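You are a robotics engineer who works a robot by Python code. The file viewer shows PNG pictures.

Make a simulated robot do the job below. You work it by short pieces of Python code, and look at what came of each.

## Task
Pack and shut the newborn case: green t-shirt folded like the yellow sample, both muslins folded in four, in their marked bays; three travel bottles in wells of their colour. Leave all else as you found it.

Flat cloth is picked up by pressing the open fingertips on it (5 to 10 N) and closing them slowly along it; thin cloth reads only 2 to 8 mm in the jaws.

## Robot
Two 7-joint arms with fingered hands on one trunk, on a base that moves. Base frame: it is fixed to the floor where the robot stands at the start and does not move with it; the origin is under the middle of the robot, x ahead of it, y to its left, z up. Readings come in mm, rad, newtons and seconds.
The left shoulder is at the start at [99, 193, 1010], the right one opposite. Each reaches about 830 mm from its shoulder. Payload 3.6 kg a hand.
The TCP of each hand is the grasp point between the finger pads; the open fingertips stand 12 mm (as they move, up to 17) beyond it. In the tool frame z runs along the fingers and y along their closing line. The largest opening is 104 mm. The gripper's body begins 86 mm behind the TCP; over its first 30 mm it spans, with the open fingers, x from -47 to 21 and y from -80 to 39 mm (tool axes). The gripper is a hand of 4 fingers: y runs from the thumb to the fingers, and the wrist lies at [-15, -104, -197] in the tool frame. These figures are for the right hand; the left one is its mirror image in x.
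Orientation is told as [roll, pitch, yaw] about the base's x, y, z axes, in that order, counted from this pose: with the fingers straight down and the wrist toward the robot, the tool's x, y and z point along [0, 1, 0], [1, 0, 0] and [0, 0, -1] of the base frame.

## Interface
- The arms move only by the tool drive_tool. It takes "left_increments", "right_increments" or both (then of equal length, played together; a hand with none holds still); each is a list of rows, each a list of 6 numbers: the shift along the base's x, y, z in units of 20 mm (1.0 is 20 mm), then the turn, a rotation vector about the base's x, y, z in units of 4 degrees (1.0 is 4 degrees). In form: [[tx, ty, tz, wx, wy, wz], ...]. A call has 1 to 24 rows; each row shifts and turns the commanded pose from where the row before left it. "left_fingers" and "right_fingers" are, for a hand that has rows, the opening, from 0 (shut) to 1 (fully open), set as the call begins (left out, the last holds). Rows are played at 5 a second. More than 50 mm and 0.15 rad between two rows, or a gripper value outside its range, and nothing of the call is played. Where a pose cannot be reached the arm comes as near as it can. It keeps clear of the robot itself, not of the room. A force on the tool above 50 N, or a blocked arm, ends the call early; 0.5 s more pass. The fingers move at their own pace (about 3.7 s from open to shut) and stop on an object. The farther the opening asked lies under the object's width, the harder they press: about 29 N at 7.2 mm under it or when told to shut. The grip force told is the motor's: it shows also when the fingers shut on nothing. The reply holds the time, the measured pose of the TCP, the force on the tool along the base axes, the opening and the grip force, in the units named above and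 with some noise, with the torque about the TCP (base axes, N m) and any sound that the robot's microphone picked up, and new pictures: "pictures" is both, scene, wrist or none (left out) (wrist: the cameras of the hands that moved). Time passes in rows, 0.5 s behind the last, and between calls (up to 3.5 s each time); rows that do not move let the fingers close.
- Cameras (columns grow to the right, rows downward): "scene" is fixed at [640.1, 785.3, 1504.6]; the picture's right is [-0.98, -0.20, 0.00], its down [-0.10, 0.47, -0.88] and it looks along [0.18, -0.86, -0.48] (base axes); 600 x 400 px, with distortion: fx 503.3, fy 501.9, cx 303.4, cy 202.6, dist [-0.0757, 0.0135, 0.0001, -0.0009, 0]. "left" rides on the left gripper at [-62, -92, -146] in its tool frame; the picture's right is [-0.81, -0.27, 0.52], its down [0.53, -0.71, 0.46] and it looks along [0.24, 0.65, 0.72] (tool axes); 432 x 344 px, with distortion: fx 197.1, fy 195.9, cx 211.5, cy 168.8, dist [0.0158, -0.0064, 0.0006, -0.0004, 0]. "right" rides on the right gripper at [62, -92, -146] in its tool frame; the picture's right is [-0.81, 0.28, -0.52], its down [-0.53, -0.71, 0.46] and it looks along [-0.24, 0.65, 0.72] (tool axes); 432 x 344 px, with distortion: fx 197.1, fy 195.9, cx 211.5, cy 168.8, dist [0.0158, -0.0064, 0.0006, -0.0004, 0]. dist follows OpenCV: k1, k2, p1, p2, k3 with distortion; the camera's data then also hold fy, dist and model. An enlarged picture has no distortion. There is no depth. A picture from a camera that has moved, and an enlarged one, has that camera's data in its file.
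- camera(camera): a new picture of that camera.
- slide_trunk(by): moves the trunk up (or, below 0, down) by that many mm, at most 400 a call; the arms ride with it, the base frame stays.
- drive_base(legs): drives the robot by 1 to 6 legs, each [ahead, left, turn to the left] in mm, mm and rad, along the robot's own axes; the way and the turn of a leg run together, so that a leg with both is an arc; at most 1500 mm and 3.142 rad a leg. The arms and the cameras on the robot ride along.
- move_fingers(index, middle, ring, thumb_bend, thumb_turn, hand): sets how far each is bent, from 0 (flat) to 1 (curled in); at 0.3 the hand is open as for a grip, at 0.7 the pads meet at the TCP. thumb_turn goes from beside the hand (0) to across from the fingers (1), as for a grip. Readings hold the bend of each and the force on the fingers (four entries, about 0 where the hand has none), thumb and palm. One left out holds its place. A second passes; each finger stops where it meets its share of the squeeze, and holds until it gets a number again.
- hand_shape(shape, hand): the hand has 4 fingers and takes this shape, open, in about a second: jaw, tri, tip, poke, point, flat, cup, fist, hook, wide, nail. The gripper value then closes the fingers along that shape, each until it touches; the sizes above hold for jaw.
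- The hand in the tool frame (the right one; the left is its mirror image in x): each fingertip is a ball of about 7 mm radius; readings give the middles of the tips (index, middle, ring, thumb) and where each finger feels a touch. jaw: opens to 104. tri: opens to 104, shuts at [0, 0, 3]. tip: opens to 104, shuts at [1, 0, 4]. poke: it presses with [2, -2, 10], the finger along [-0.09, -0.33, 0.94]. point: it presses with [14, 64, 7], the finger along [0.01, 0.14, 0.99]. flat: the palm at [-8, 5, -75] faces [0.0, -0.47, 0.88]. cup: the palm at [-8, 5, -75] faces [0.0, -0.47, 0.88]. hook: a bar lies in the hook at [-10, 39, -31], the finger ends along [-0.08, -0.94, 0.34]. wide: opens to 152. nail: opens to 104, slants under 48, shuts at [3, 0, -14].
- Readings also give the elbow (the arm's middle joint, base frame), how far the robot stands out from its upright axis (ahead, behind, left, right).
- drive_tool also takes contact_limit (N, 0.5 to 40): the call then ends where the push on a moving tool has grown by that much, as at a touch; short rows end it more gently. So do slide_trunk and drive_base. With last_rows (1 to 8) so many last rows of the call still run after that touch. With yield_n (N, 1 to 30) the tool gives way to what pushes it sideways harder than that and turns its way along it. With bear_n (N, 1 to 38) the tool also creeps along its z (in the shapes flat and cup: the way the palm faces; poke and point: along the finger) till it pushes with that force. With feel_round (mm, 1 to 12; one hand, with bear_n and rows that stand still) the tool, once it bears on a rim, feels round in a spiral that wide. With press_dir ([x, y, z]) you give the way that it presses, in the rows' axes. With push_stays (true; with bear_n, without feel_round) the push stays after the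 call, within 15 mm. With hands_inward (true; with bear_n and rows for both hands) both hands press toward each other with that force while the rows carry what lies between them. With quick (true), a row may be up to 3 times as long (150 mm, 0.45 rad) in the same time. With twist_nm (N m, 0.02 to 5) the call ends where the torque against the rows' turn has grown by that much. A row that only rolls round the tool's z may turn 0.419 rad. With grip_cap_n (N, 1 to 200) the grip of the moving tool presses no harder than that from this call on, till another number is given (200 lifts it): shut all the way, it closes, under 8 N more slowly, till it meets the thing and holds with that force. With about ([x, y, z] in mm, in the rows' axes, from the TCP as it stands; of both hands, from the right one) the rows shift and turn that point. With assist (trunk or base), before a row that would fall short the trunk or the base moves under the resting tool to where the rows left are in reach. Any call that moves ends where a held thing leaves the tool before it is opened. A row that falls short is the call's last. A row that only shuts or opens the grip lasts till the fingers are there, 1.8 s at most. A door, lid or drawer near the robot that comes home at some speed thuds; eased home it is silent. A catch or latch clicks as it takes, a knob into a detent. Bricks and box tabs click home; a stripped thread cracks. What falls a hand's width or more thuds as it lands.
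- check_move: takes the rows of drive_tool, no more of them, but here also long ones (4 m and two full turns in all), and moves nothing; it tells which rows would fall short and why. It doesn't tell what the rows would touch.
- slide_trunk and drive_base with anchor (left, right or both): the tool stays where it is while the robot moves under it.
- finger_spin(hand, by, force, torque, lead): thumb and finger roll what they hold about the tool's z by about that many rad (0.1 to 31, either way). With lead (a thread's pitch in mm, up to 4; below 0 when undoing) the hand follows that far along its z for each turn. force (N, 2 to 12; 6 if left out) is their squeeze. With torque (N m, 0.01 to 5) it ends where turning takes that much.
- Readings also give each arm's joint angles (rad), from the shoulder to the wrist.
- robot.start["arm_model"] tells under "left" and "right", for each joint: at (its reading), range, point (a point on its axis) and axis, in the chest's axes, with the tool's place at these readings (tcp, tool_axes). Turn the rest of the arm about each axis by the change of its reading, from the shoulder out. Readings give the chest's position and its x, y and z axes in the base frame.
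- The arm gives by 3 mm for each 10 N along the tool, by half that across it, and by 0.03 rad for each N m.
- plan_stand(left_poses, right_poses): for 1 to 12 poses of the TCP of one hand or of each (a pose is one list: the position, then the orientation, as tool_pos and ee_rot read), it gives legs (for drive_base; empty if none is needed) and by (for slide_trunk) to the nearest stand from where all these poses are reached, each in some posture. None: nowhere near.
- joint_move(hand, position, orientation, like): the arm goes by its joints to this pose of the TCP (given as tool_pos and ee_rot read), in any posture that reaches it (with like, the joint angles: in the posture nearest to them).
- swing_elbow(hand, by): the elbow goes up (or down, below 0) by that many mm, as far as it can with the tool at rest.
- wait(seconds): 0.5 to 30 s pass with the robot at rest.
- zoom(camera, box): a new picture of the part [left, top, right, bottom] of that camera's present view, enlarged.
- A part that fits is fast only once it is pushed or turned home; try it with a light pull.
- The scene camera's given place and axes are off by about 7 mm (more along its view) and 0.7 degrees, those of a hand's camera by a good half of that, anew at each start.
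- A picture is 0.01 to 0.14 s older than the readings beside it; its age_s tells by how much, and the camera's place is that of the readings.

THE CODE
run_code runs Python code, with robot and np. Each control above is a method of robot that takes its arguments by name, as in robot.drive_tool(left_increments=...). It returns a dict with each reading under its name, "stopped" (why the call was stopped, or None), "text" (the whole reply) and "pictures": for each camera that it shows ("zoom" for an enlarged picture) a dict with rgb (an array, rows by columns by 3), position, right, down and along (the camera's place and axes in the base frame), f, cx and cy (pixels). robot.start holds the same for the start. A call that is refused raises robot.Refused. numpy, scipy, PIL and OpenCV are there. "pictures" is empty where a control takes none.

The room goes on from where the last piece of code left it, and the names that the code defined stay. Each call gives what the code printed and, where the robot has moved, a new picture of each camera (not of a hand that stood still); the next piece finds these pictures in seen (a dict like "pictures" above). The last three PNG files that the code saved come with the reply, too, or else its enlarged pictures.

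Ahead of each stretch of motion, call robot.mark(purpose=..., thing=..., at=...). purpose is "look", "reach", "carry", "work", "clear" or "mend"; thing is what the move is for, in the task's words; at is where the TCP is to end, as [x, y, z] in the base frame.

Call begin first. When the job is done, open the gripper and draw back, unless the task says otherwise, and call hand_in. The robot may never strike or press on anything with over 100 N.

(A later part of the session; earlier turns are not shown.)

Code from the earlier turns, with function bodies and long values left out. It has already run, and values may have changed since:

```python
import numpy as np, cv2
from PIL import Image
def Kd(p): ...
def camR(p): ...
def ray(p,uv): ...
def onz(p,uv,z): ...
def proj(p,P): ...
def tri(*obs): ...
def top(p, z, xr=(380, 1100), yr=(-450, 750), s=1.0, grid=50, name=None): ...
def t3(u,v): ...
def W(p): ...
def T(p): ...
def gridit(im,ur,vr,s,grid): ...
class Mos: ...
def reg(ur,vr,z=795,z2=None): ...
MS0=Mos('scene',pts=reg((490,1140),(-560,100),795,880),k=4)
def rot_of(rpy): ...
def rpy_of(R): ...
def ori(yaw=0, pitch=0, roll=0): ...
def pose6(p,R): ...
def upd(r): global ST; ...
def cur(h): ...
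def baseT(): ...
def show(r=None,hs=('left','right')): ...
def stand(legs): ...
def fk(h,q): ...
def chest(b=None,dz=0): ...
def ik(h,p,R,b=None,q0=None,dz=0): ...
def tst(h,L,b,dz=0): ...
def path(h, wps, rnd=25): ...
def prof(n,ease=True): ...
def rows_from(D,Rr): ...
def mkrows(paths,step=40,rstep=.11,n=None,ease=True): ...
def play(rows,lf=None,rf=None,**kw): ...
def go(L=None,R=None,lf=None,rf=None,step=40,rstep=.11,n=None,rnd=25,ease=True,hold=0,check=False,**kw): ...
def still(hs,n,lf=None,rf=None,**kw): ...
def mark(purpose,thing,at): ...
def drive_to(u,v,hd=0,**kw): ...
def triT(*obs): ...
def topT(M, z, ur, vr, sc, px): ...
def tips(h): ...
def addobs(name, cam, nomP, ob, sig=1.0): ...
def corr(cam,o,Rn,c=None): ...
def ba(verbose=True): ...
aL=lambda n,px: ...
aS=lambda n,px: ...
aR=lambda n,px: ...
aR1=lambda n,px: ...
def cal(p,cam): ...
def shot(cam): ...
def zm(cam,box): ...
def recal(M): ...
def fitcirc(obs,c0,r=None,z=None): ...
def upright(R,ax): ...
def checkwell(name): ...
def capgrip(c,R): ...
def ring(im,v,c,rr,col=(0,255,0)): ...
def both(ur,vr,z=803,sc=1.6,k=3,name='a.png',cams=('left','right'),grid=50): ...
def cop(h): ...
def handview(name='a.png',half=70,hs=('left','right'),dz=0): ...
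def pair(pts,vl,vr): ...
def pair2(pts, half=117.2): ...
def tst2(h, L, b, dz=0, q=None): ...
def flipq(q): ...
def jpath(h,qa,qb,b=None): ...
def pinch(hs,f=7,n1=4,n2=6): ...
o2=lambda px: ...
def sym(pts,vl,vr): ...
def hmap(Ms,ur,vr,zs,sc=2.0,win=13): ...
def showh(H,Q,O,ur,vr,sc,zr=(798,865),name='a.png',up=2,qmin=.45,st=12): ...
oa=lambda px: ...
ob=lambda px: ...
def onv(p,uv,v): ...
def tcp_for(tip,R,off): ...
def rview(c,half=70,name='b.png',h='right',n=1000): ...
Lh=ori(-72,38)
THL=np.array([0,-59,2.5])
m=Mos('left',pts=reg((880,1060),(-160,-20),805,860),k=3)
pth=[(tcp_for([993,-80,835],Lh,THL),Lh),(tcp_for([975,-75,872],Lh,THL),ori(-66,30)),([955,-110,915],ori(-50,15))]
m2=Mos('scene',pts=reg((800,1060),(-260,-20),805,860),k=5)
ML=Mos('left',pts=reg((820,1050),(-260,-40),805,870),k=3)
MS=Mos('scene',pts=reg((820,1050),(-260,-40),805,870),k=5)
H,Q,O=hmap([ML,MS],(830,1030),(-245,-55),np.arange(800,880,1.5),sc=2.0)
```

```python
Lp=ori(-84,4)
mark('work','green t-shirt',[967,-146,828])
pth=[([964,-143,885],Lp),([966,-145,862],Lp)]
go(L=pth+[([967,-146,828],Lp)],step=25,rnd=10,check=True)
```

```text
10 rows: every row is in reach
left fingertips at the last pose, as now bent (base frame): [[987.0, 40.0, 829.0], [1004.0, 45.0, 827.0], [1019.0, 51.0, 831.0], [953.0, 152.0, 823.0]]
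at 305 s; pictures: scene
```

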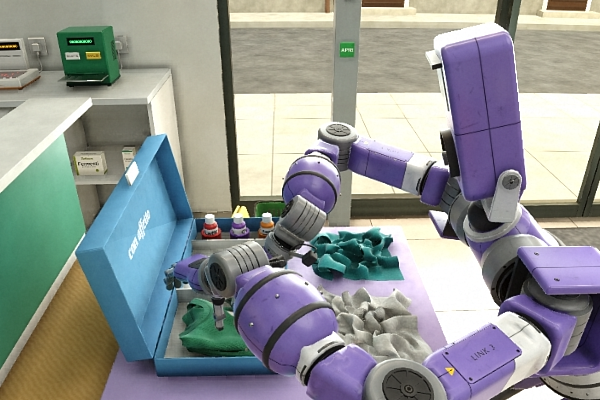

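```python
Lp=ori(-84,1)
r=go(L=[([962,-140,890],Lp),([966,-144,868],Lp)],lf=66,step=18,rnd=10,rstep=0.09)
print(tips('left'))
m=Mos('left',pts=reg((900,1040),(-230,-70),805,870),k=3)
m.view([975,-150,845],90,800,'a.png')
m2=Mos('right',pts=reg((900,1040),(-230,-70),805,870),k=3)
m2.view([975,-150,845],90,800,'b.png')
```

```text
left p [ 965.9 -144.2  867.1] yaw/pitch/roll [-84.    0.8  -0.4] F [0.1 0.4 0.3] open 66.9 grip 0.1 ff [0.1, 0.0, 0.0, 0.1, 0.0, 0.0] elb [ 723.  106. 1016.]
t 309.3 base [ 3.111e+02 -1.290e+02  1.000e-01]
  > left joints allow a turn about the tool's z of: [0.175, -2.793]
[[ 964.63320102 -184.35335919  863.19412906]
 [ 981.31116226 -182.30759923  863.17232944]
 [ 998.51320011 -182.04544587  868.27440443]
 [ 962.04011958 -104.68100309  863.34111041]]
at 309 s; pictures: scene, left, a.png, b.png
```

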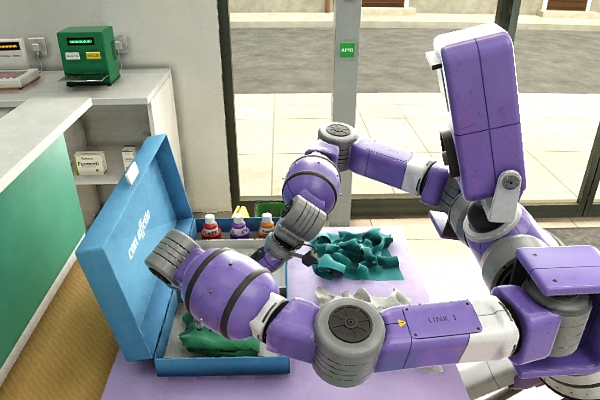

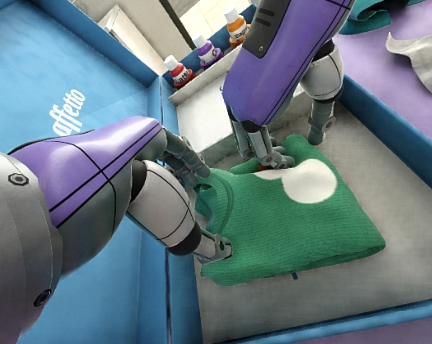

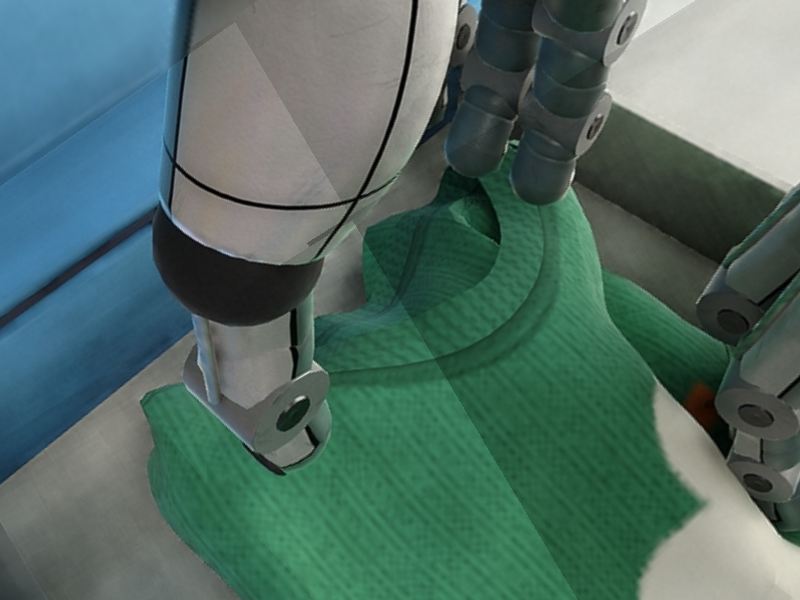

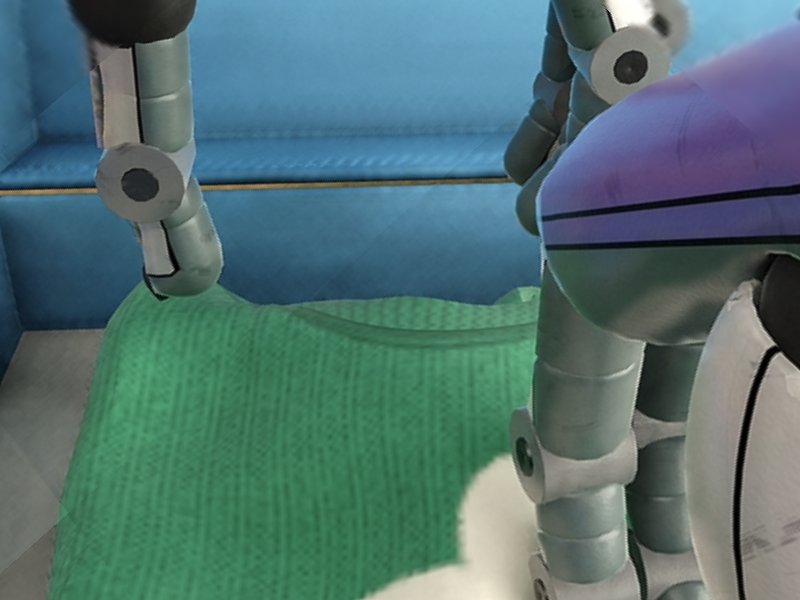

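```python
r=go(L=[([970,-146,826],Lp)],step=7,contact_limit=6)
print(tips('left'))
m=Mos('left',pts=reg((860,1040),(-230,-70),805,870),k=3)
m.view([955,-150,825],100,800,'a.png')
m2=Mos('right',pts=reg((900,1040),(-230,-70),805,870),k=3)
m2.view([975,-150,825],90,800,'b.png')
```

```text
left p [ 969.6 -146.4  827.2] yaw/pitch/roll [-84.    0.8   0.1] F [0.2 0.5 2.7] open 67.3 grip 0.1 ff [0.1, 0.0, 0.1, 0.1, 0.0, 0.0] elb [723. 105. 994.]
t 311.6 base [ 3.111e+02 -1.290e+02  1.000e-01]
  > left joints allow a turn about the tool's z of: [0.175, -2.443]
[[ 968.3499968  -186.52535173  823.2454329 ]
 [ 985.02721868 -184.47754081  823.37481972]
 [1002.18286911 -184.21807135  828.63089563]
 [ 965.81074822 -105.54671151  822.92598869]]
at 314 s; pictures: scene, left, a.png, b.png
```

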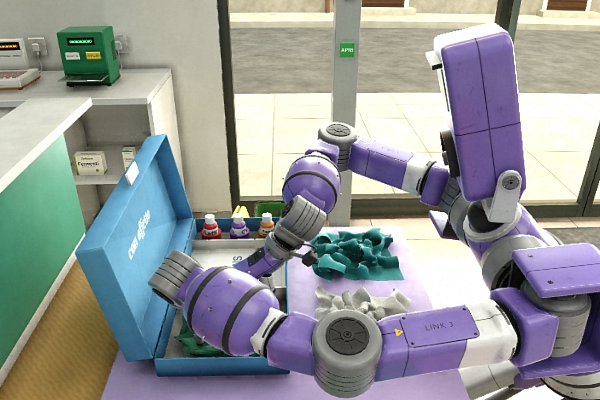

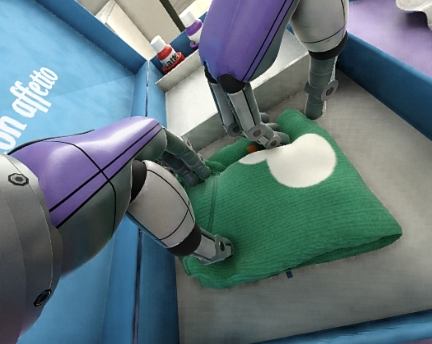

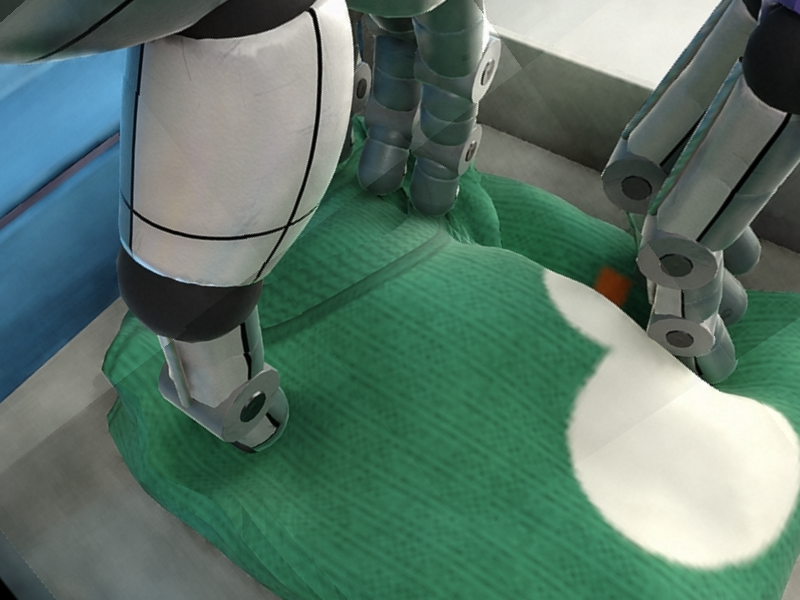

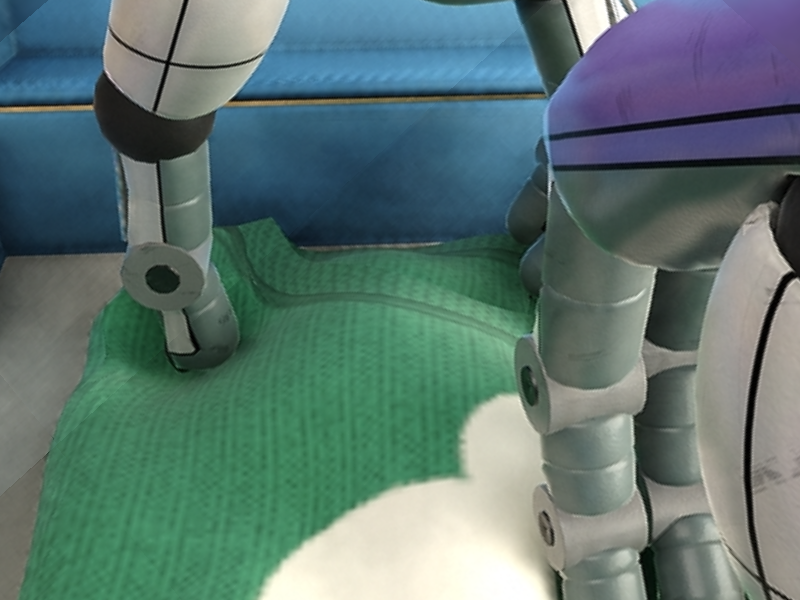

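```python
mark('clear','green t-shirt',[880,-60,930])
Lp_=[([969,-146,865],Lp),([940,-110,905],ori(-60,3)),([880,-50,930],ori(-30,5))]
Rp_=[([868,-185,865],ori(8,0)),([858,-195,900],ori(12,0)),([840,-215,930],ori(20,0))]
go(L=Lp_,R=Rp_,step=25,rnd=15,check=True)
r=go(L=Lp_,R=Rp_,step=25,rnd=15,lf=66,rf=44)
both((820,1050),(-270,-30),z=825,sc=2.6,k=3,name='a.png')
m2=Mos('scene',pts=reg((800,1060),(-260,-20),805,860),k=5)
m2.view([930,-140,825],150,800,'b.png')
```

```text
12 rows: every row is in reach
left fingertips at the last pose, as now bent (base frame): [[901.0, 153.0, 929.0], [907.0, 169.0, 929.0], [912.0, 185.0, 933.0], [826.0, 180.0, 922.0]]
right fingertips at the last pose, as now bent (base frame): [[879.0, 14.0, 926.0], [888.0, 0.0, 926.0], [898.0, -13.0, 929.0], [851.0, -12.0, 927.0]]
left p [880.3 -50.2 929.4] yaw/pitch/roll [-30.3   5.3  -0.1] F [-0.2  0.4  0. ] open 66.5 grip 0.0 ff [0.0, 0.1, 0.0, 0.0, 0.1, 0.0] elb [ 640.  271. 1064.]
right p [ 840.2 -216.   930.3] yaw/pitch/roll [19.8  0.3  0.1] F [-0.1  0.3  0.2] open 44.5 grip 0.0 ff [0.0, 0.0, 0.1, 0.1, 0.0, 0.1] elb [ 633. -531. 1095.]
t 317.1 base [ 3.111e+02 -1.290e+02  1.000e-01]
  > left joints allow a turn about the tool's z of: [2.967, -2.967]
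  > right joints allow a turn about the tool's z of: [2.618, -3.316]
at 317 s; pictures: scene, right, left, a.png, b.png
```

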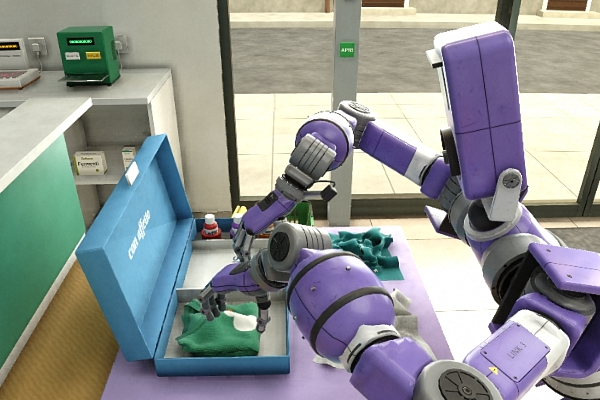

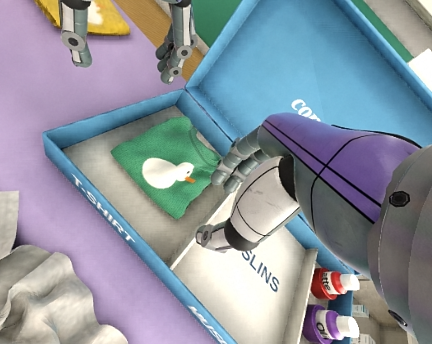

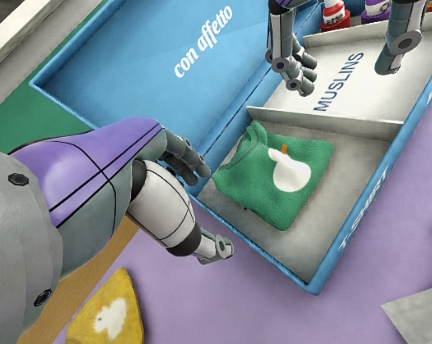

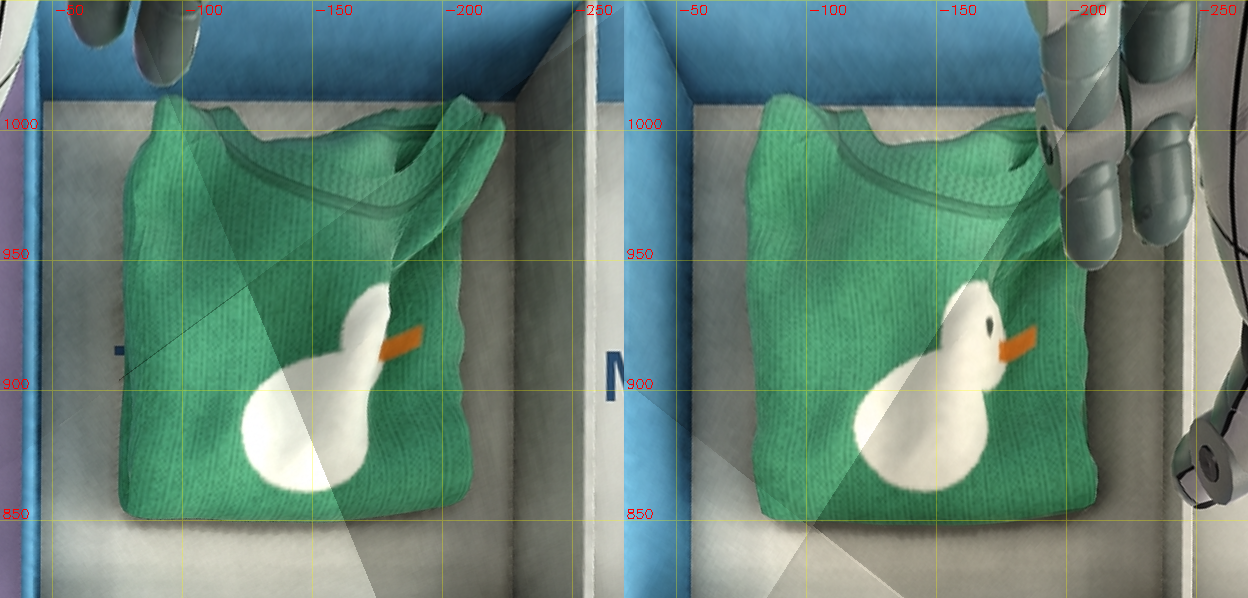

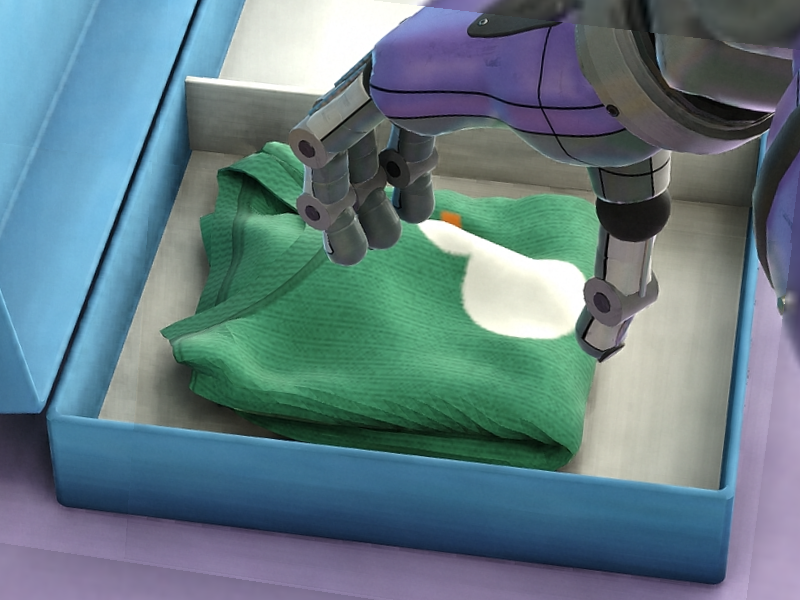

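```python
MS0.top(805,(470,820),(-560,20),2.2,50,'a.png')
MS0.view([640,-150,810],170,1000,'b.png')
MS0.view([640,-410,810],150,1000,'c.png')
```

```text
at 317 s; pictures: a.png, b.png, c.png
```

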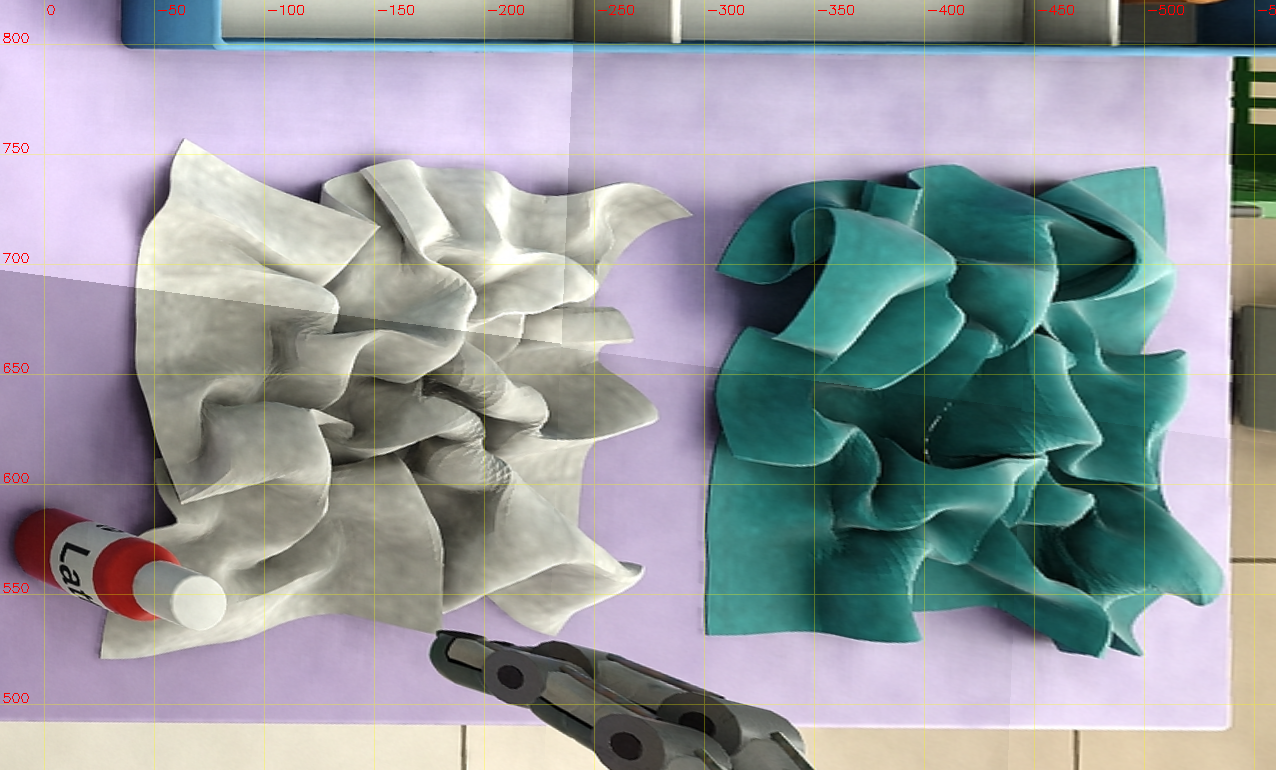

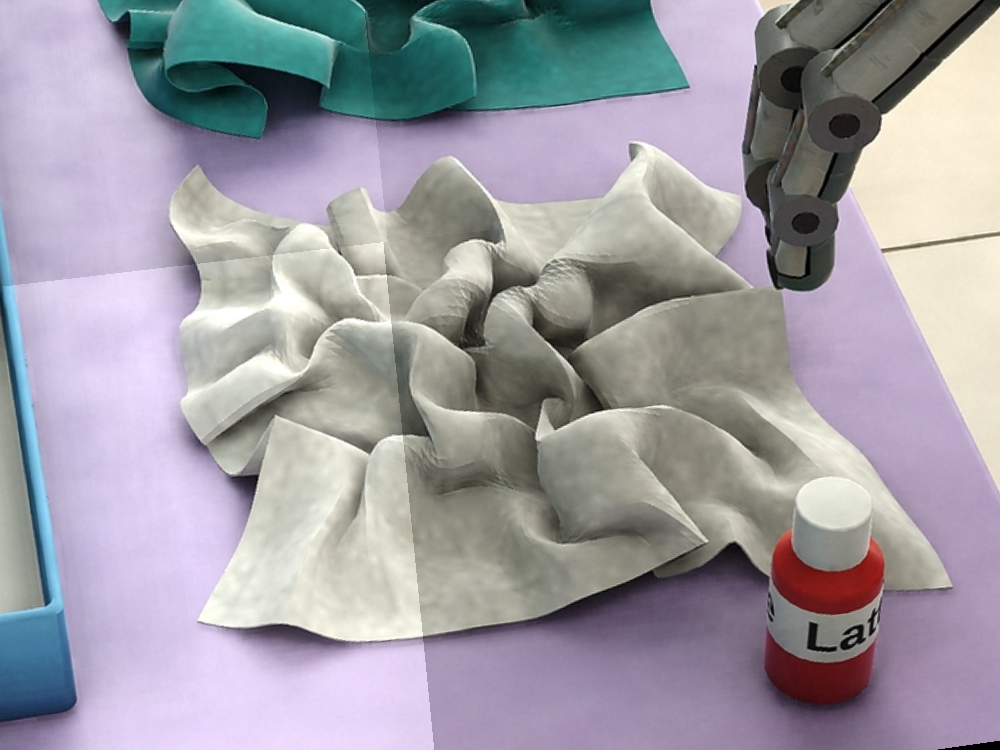

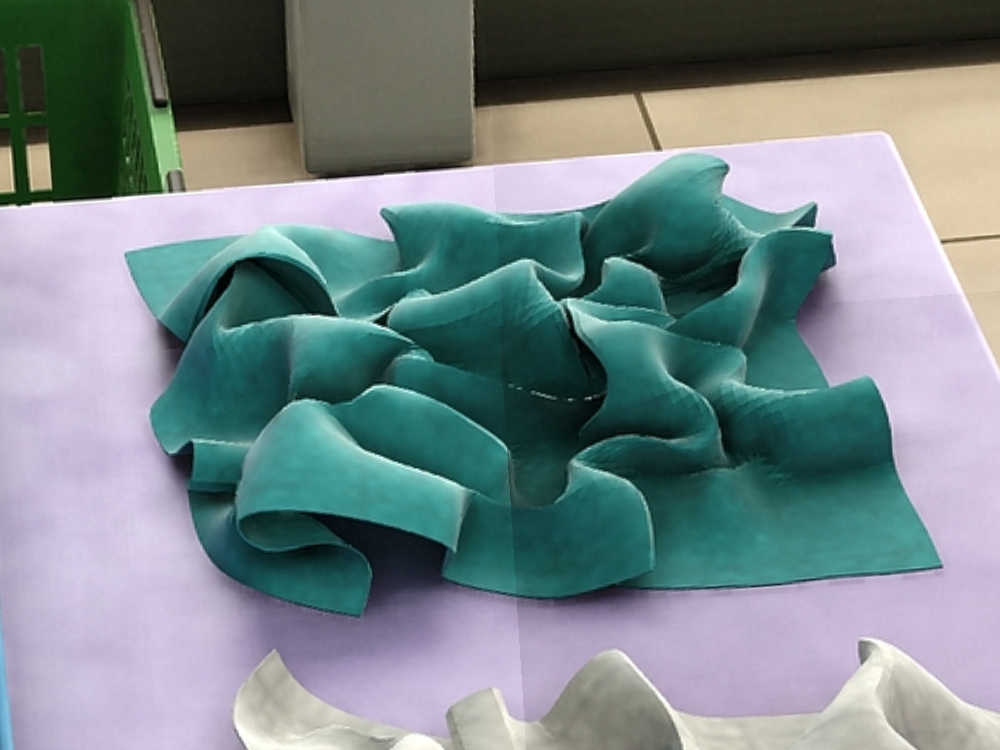

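```python
mark('reach','white muslin',[550,-52,817])
r=drive_to(5,-129,0)
print(baseT(),cur('left')[0],cur('right')[0])
both((480,800),(-320,20),z=803,sc=2.0,k=3,name='a.png')
m=Mos('right',pts=reg((490,640),(-300,-150),800,840),k=3)
m.view([555,-230,810],70,800,'b.png')
m2=Mos('left',pts=reg((490,640),(-300,20),800,840),k=3)
m2.view([555,-230,810],70,800,'c.png')
```

```text
left p [576.4 -50.6 929.3] yaw/pitch/roll [-30.4   5.3  -0.1] F [-0.2  0.9  0.3] open 66.5 grip 0.1 ff [0.0, 0.1, 0.0, 0.0, 0.1, 0.0] elb [ 336.  271. 1064.]
right p [ 535.5 -217.3  930.2] yaw/pitch/roll [19.7  0.3  0. ] F [-0.   0.6  0. ] open 44.5 grip 0.1 ff [0.1, 0.0, 0.1, 0.0, 0.0, 0.0] elb [ 329. -532. 1095.]
t 319.5 base [ 8.400e+00 -1.332e+02 -1.000e-01]
[ 8.36077037e+00 -1.33191957e+02 -9.06466808e-02] [576.35299052 -50.62726852 929.3       ] [ 535.51838511 -217.30556645  930.2       ]
at 319 s; pictures: scene, right, left, a.png, b.png, c.png
```

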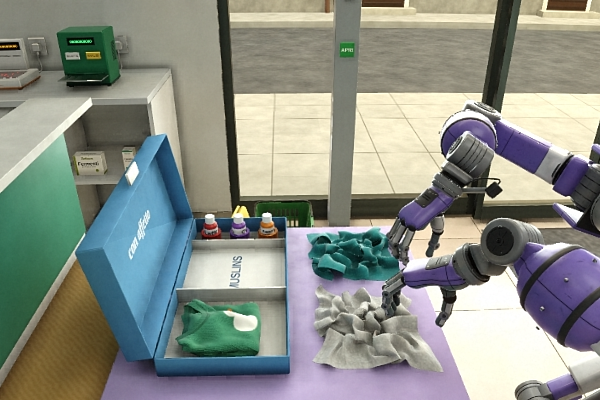

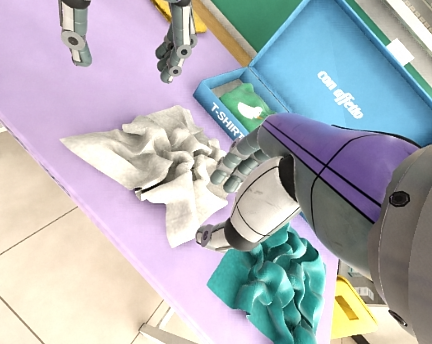

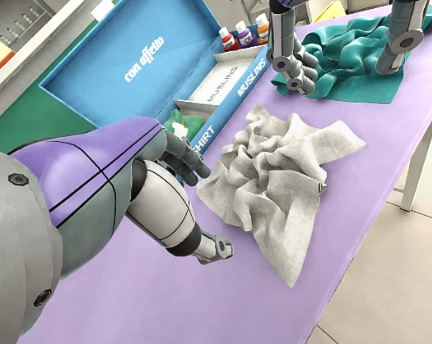

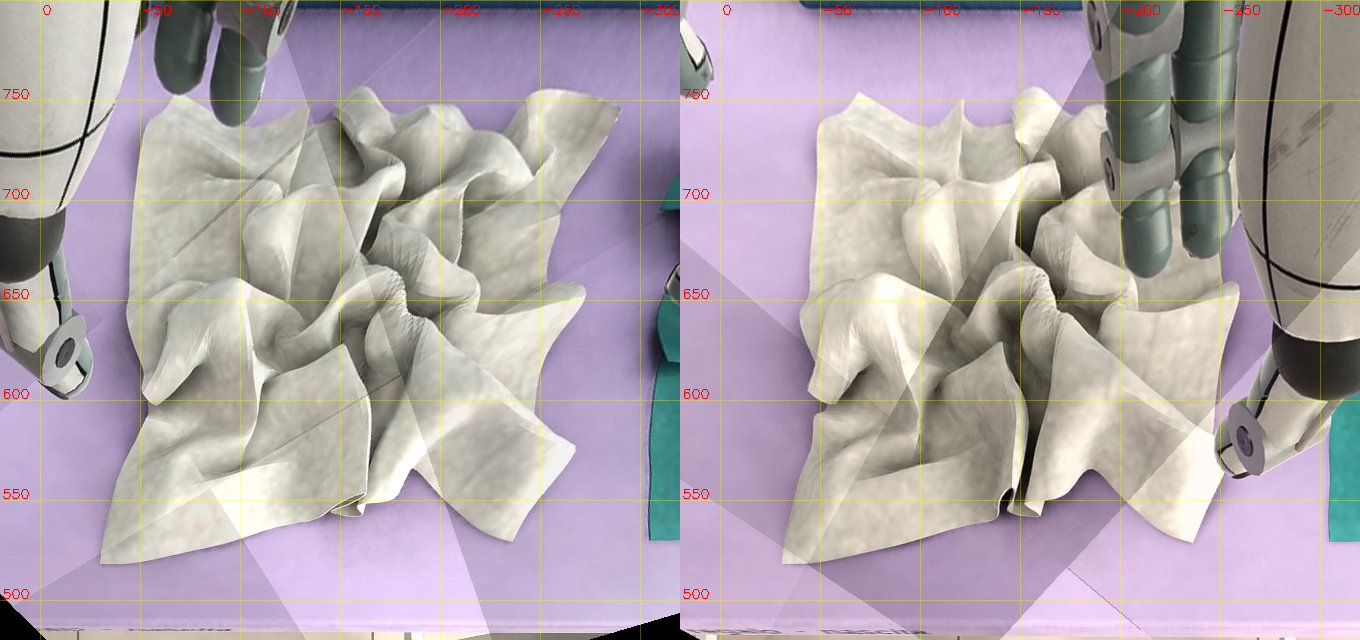

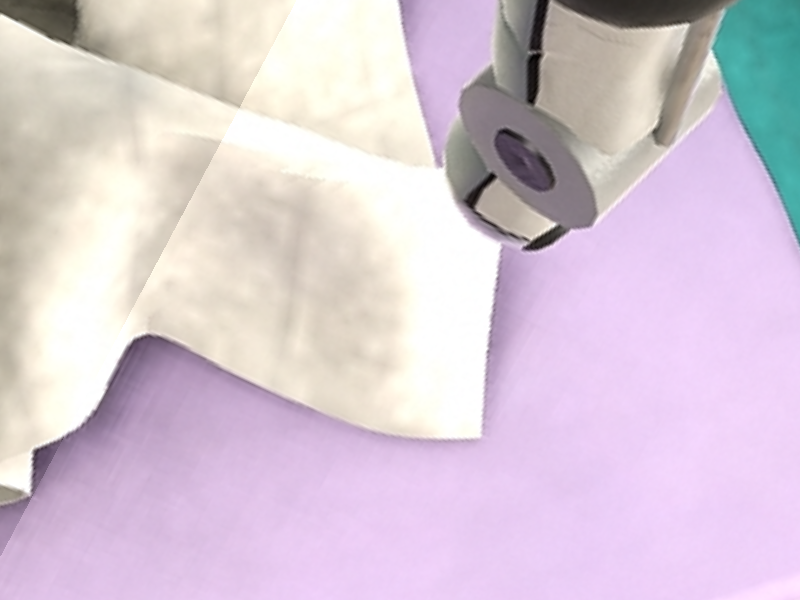

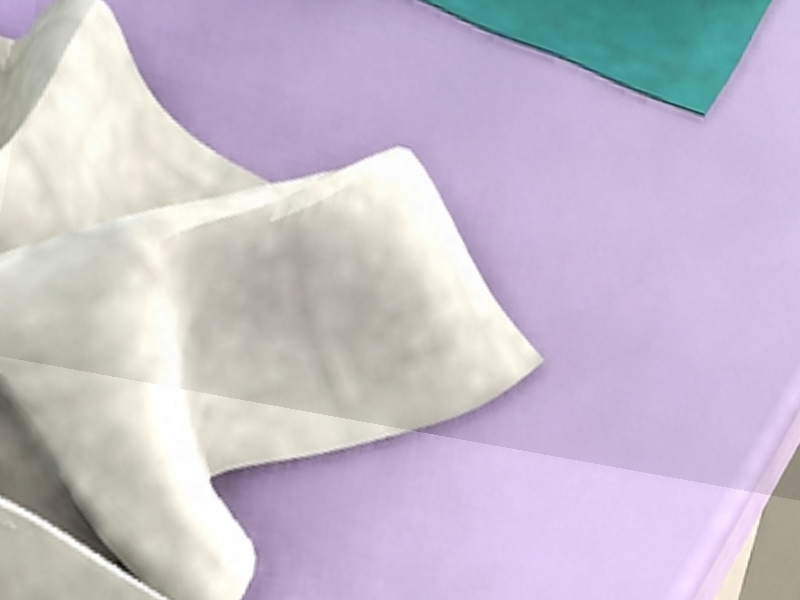

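```python
MLw=Mos('left',pts=reg((500,640),(-290,-10),800,840),k=3)
MRw=Mos('right',pts=reg((500,640),(-290,-10),800,840),k=3)
ur,vr=(510,630),(-280,-160)
ims=[]
for z in (815,825):
    row=[]
    for M in (MLw,MRw,MS0):
        M.top(z,ur,vr,4,20,'t.png'); row.append(np.array(Image.open('t.png').convert('RGB')))
    ims.append(np.hstack(row))
Image.fromarray(np.vstack(ims)).save('a.png')
import os; os.remove('t.png')
```

```text
at 319 s; pictures: a.png
```

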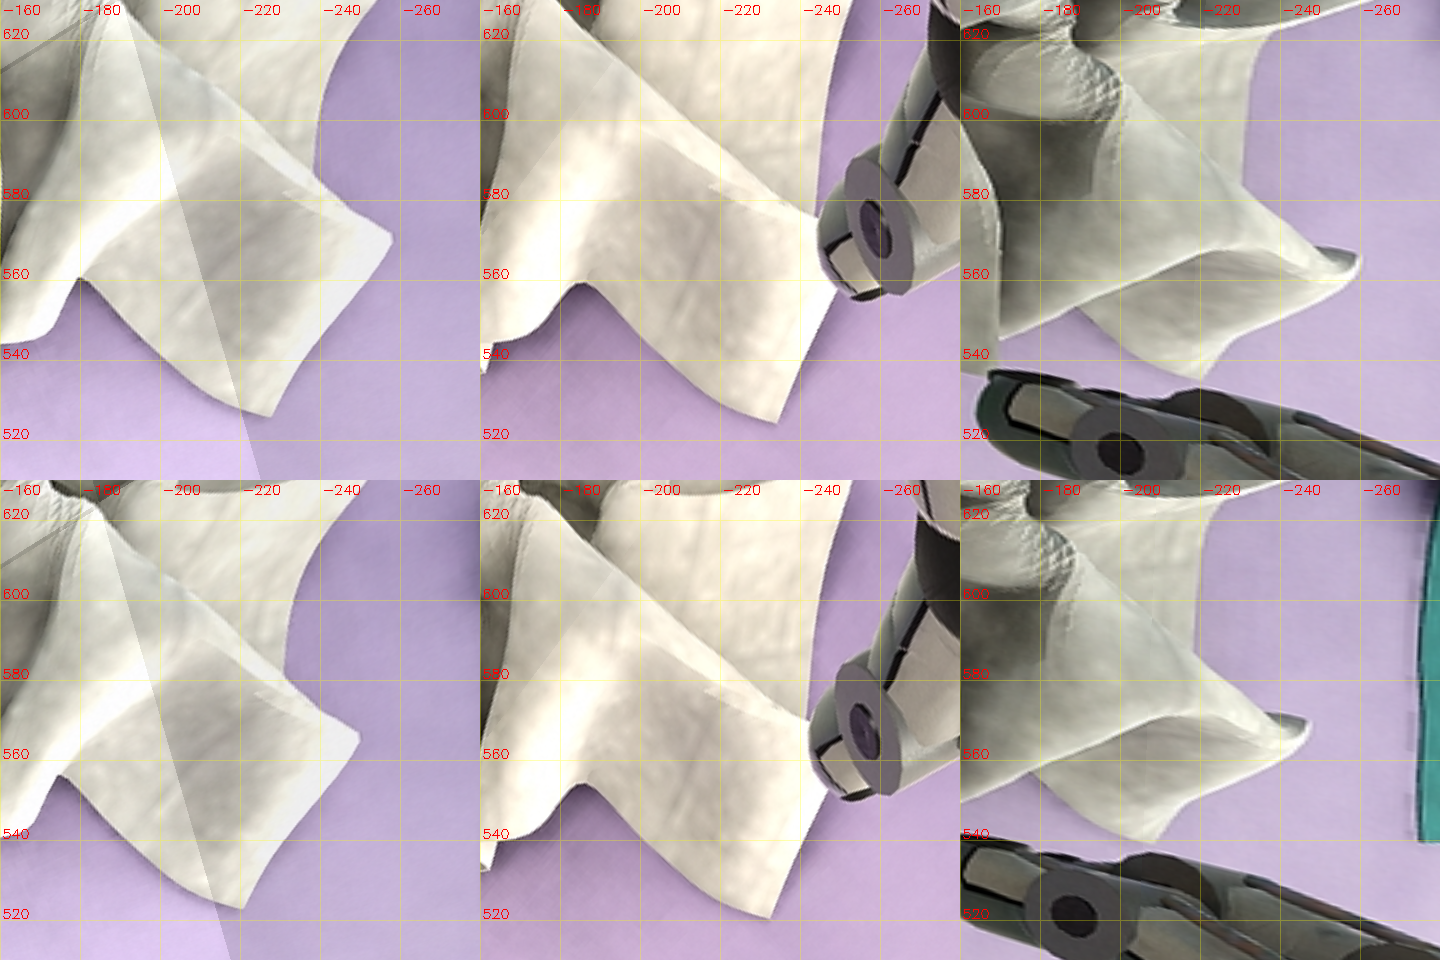

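```python
oL,oR=ori(-42,0),ori(55,0)
pL,pR=np.array([544.5,-55,819.]),np.array([555,-216,819.])
Lp_=[(pL+[0,0,40],oL),(pL,oL)]
Rp_=[(pR+[-4,0,40],oR),(pR,oR)]
go(L=Lp_,R=Rp_,step=14,rnd=12,check=True)
r=go(L=Lp_,R=Rp_,step=14,rnd=12,lf=32,rf=32)
print(tips('left'),tips('right'))
handview('a.png',60)
```

```text
11 rows: every row is in reach
left fingertips at the last pose, as now bent (base frame): [[574.0, 57.0, 815.0], [582.0, 72.0, 815.0], [591.0, 87.0, 819.0], [505.0, 100.0, 816.0]]
right fingertips at the last pose, as now bent (base frame): [[596.0, -43.0, 814.0], [612.0, -49.0, 814.0], [628.0, -54.0, 817.0], [581.0, -100.0, 815.0]]
left p [544.7 -55.  819.2] yaw/pitch/roll [-42.1   0.1   0.3] F [-0.3  0.4  0.3] open 33.1 grip 0.1 ff [0.1, 0.0, 0.0, 0.0, 0.1, 0.0] elb [ 335.  278. 1019.]
right p [ 555.8 -216.4  818.7] yaw/pitch/roll [55.  -0.  -0.2] F [-0.4  0.6  0.1] open 31.2 grip 0.2 ff [0.0, 0.1, 0.0, 0.0, 0.0, 0.0] elb [ 334. -541. 1024.]
t 322.6 base [ 7.900e+00 -1.332e+02 -1.000e-01]
  > left joints allow a turn about the tool's z of: [3.142, -2.618]
  > right joints allow a turn about the tool's z of: [2.967, -2.793]
[[557.55335179 -75.26480805 815.31425672]
 [569.77462855 -62.18167704 815.20435906]
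 [580.36166322 -49.40320219 819.3858991 ]
 [527.44978137 -38.91896445 816.25484207]] [[ 563.39235286 -194.73118154  814.88141713]
 [ 577.92790054 -204.30959523  814.73361795]
 [ 591.4240531  -211.69396516  818.07950303]
 [ 542.17798611 -235.79207321  815.80001305]]
at 323 s; pictures: scene, right, left, a.png
```

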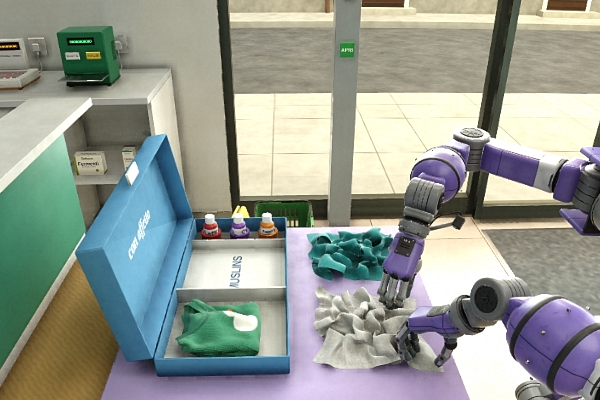

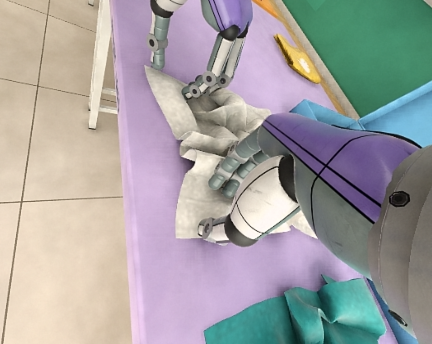

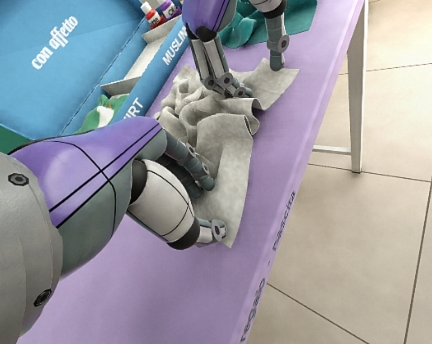

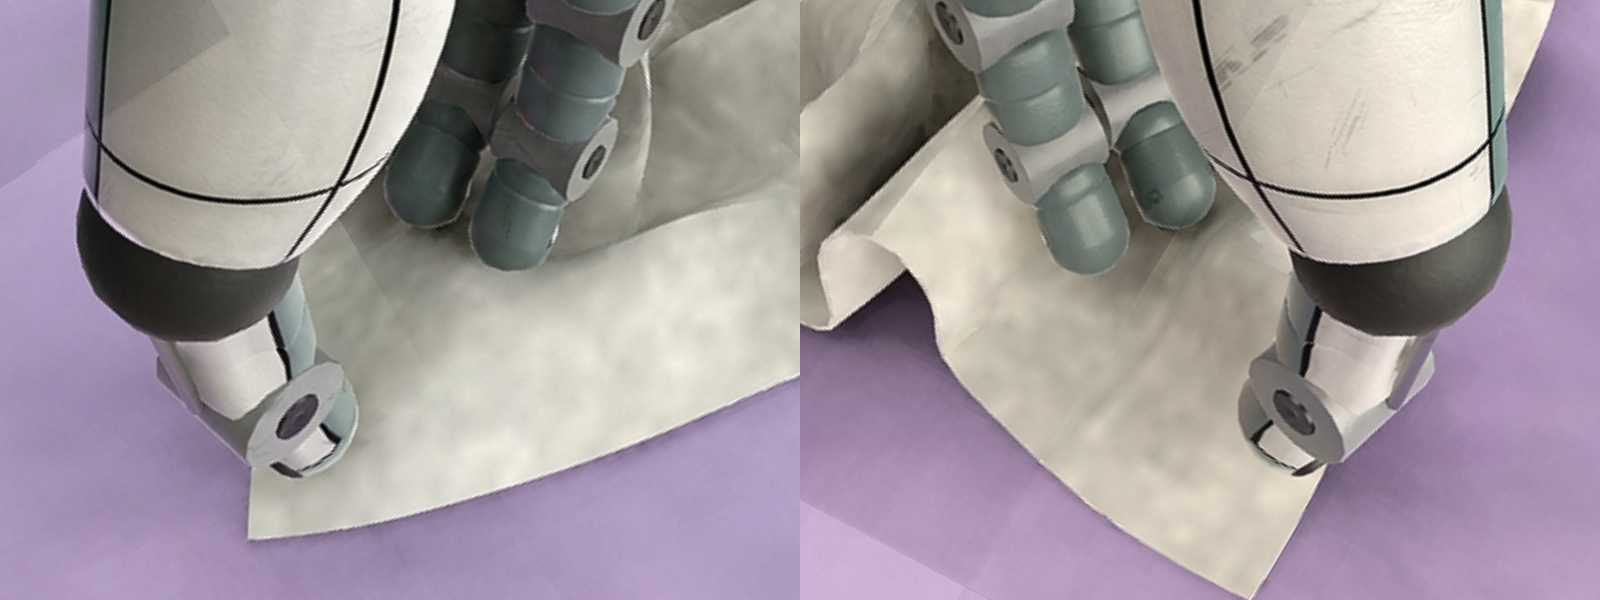

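```python
mark('reach','white muslin',[544,-55,814])
r=pinch(('left','right'),f=7)
handview('a.png',60)
```

```text
left p [544.3 -55.2 812. ] yaw/pitch/roll [-42.1   0.2   0.4] F [-0.   1.   7.5] open 33.1 grip 0.1 ff [0.0, 0.1, 0.0, 0.1, 0.0, 0.0] elb [ 335.  278. 1014.]
right p [ 555.5 -216.1  813.2] yaw/pitch/roll [55.   0.1 -0.3] F [ 0.6 -0.4  6.9] open 31.5 grip 0.0 ff [0.0, 0.0, 0.0, 0.1, 0.0, 0.0] elb [ 334. -541. 1021.]
t 323.6 base [ 7.900e+00 -1.332e+02 -1.000e-01]
  > left joints allow a turn about the tool's z of: [3.142, -2.618]
  > right joints allow a turn about the tool's z of: [3.316, -2.793]
cop [array([ -8.1, -14.9]), array([  0.3, -23. ])]
left p [544.3 -55.3 812.1] yaw/pitch/roll [-42.1   0.2   0.2] F [0.2 0.9 7. ] open 0.0 grip 28.9 ff [0.1, 0.0, 0.0, 0.0, 0.0, 0.0] elb [ 335.  278. 1014.]
right p [ 555.4 -214.9  813.7] yaw/pitch/roll [55.1  0.2 -0.1] F [0.7 1.2 7. ] open 0.0 grip 29.0 ff [0.0, 0.1, 0.0, 0.0, 0.0, 0.0] elb [ 334. -541. 1021.]
t 326.8 base [ 7.900e+00 -1.332e+02 -1.000e-01]
  > left joints allow a turn about the tool's z of: [3.142, -2.618]
  > right joints allow a turn about the tool's z of: [3.316, -2.793]
cop [array([ 1.2, -0.7]), array([-10.1,  -4.5])]
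at 327 s; pictures: scene, right, left, a.png
```

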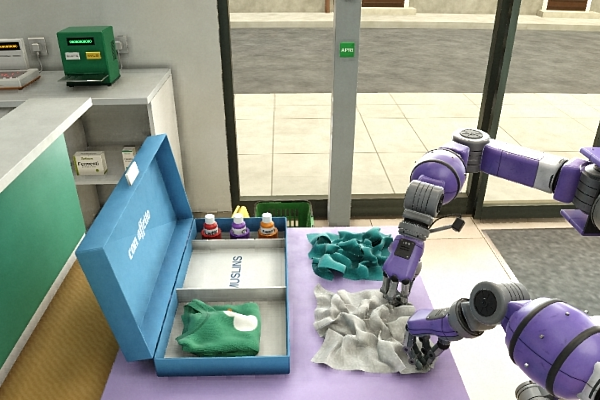

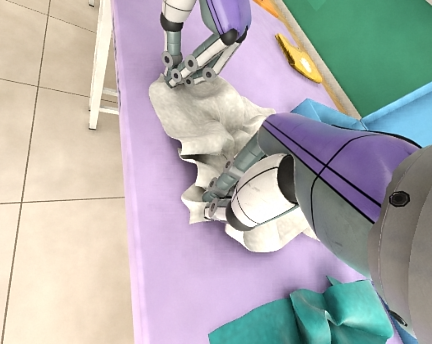

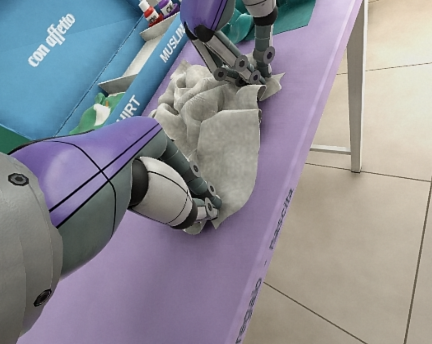

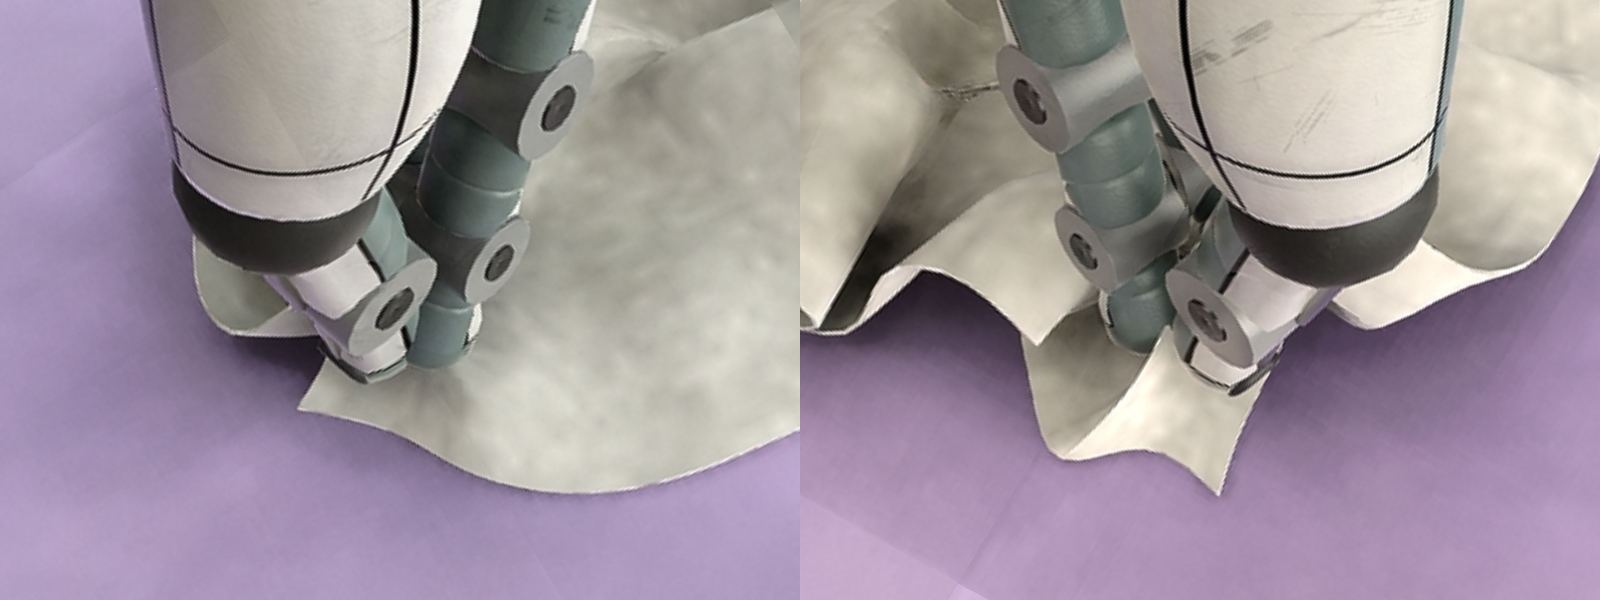

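```python
mark('work','white muslin',[500,40,1010])
oL,oR=ori(-40,0),ori(45,0)
Lp_=[([542,-50,850],ori(-42,0)),([525,0,940],oL),([505,40,1010],oL)]
Rp_=[([551,-214,850],ori(54,0)),([528,-206,940],oR),([505,-200,1010],oR)]
go(L=Lp_,R=Rp_,step=22,rnd=20,check=True)
r=go(L=Lp_,R=Rp_,step=22,rnd=20)
m2=Mos('scene',pts=reg((450,780),(-300,80),800,1030),k=3)
m2.view([570,-100,900],230,1000,'a.png')
```

```text
13 rows: every row is in reach
left fingertips at the last pose, as now bent (base frame): [[477.0, 159.0, 1003.0], [485.0, 174.0, 1002.0], [492.0, 189.0, 1006.0], [476.0, 167.0, 1003.0]]
right fingertips at the last pose, as now bent (base frame): [[535.0, -63.0, 1001.0], [550.0, -75.0, 1002.0], [562.0, -84.0, 1005.0], [535.0, -76.0, 1003.0]]
left p [ 506.1   39.4 1005.8] yaw/pitch/roll [-39.9  -0.4  -0.4] F [-0.1  0.7 -0.3] open 0.0 grip 6.1 ff [0.0, 0.0, 0.1, 0.0, 0.0, 0.1] elb [ 274.  320. 1077.]
right p [ 504.6 -201.4 1005.9] yaw/pitch/roll [44.9 -0.1  0.1] F [ 0.1  0.3 -0.2] open 0.0 grip 29.1 ff [0.1, 0.0, 0.0, 0.0, 0.0, 0.0] elb [ 320. -533. 1113.]
t 330.6 base [ 7.900e+00 -1.332e+02 -1.000e-01]
  > left joints allow a turn about the tool's z of: [2.094, -1.92]
  > right joints allow a turn about the tool's z of: [2.094, -2.269]
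at 331 s; pictures: scene, right, left, a.png
```

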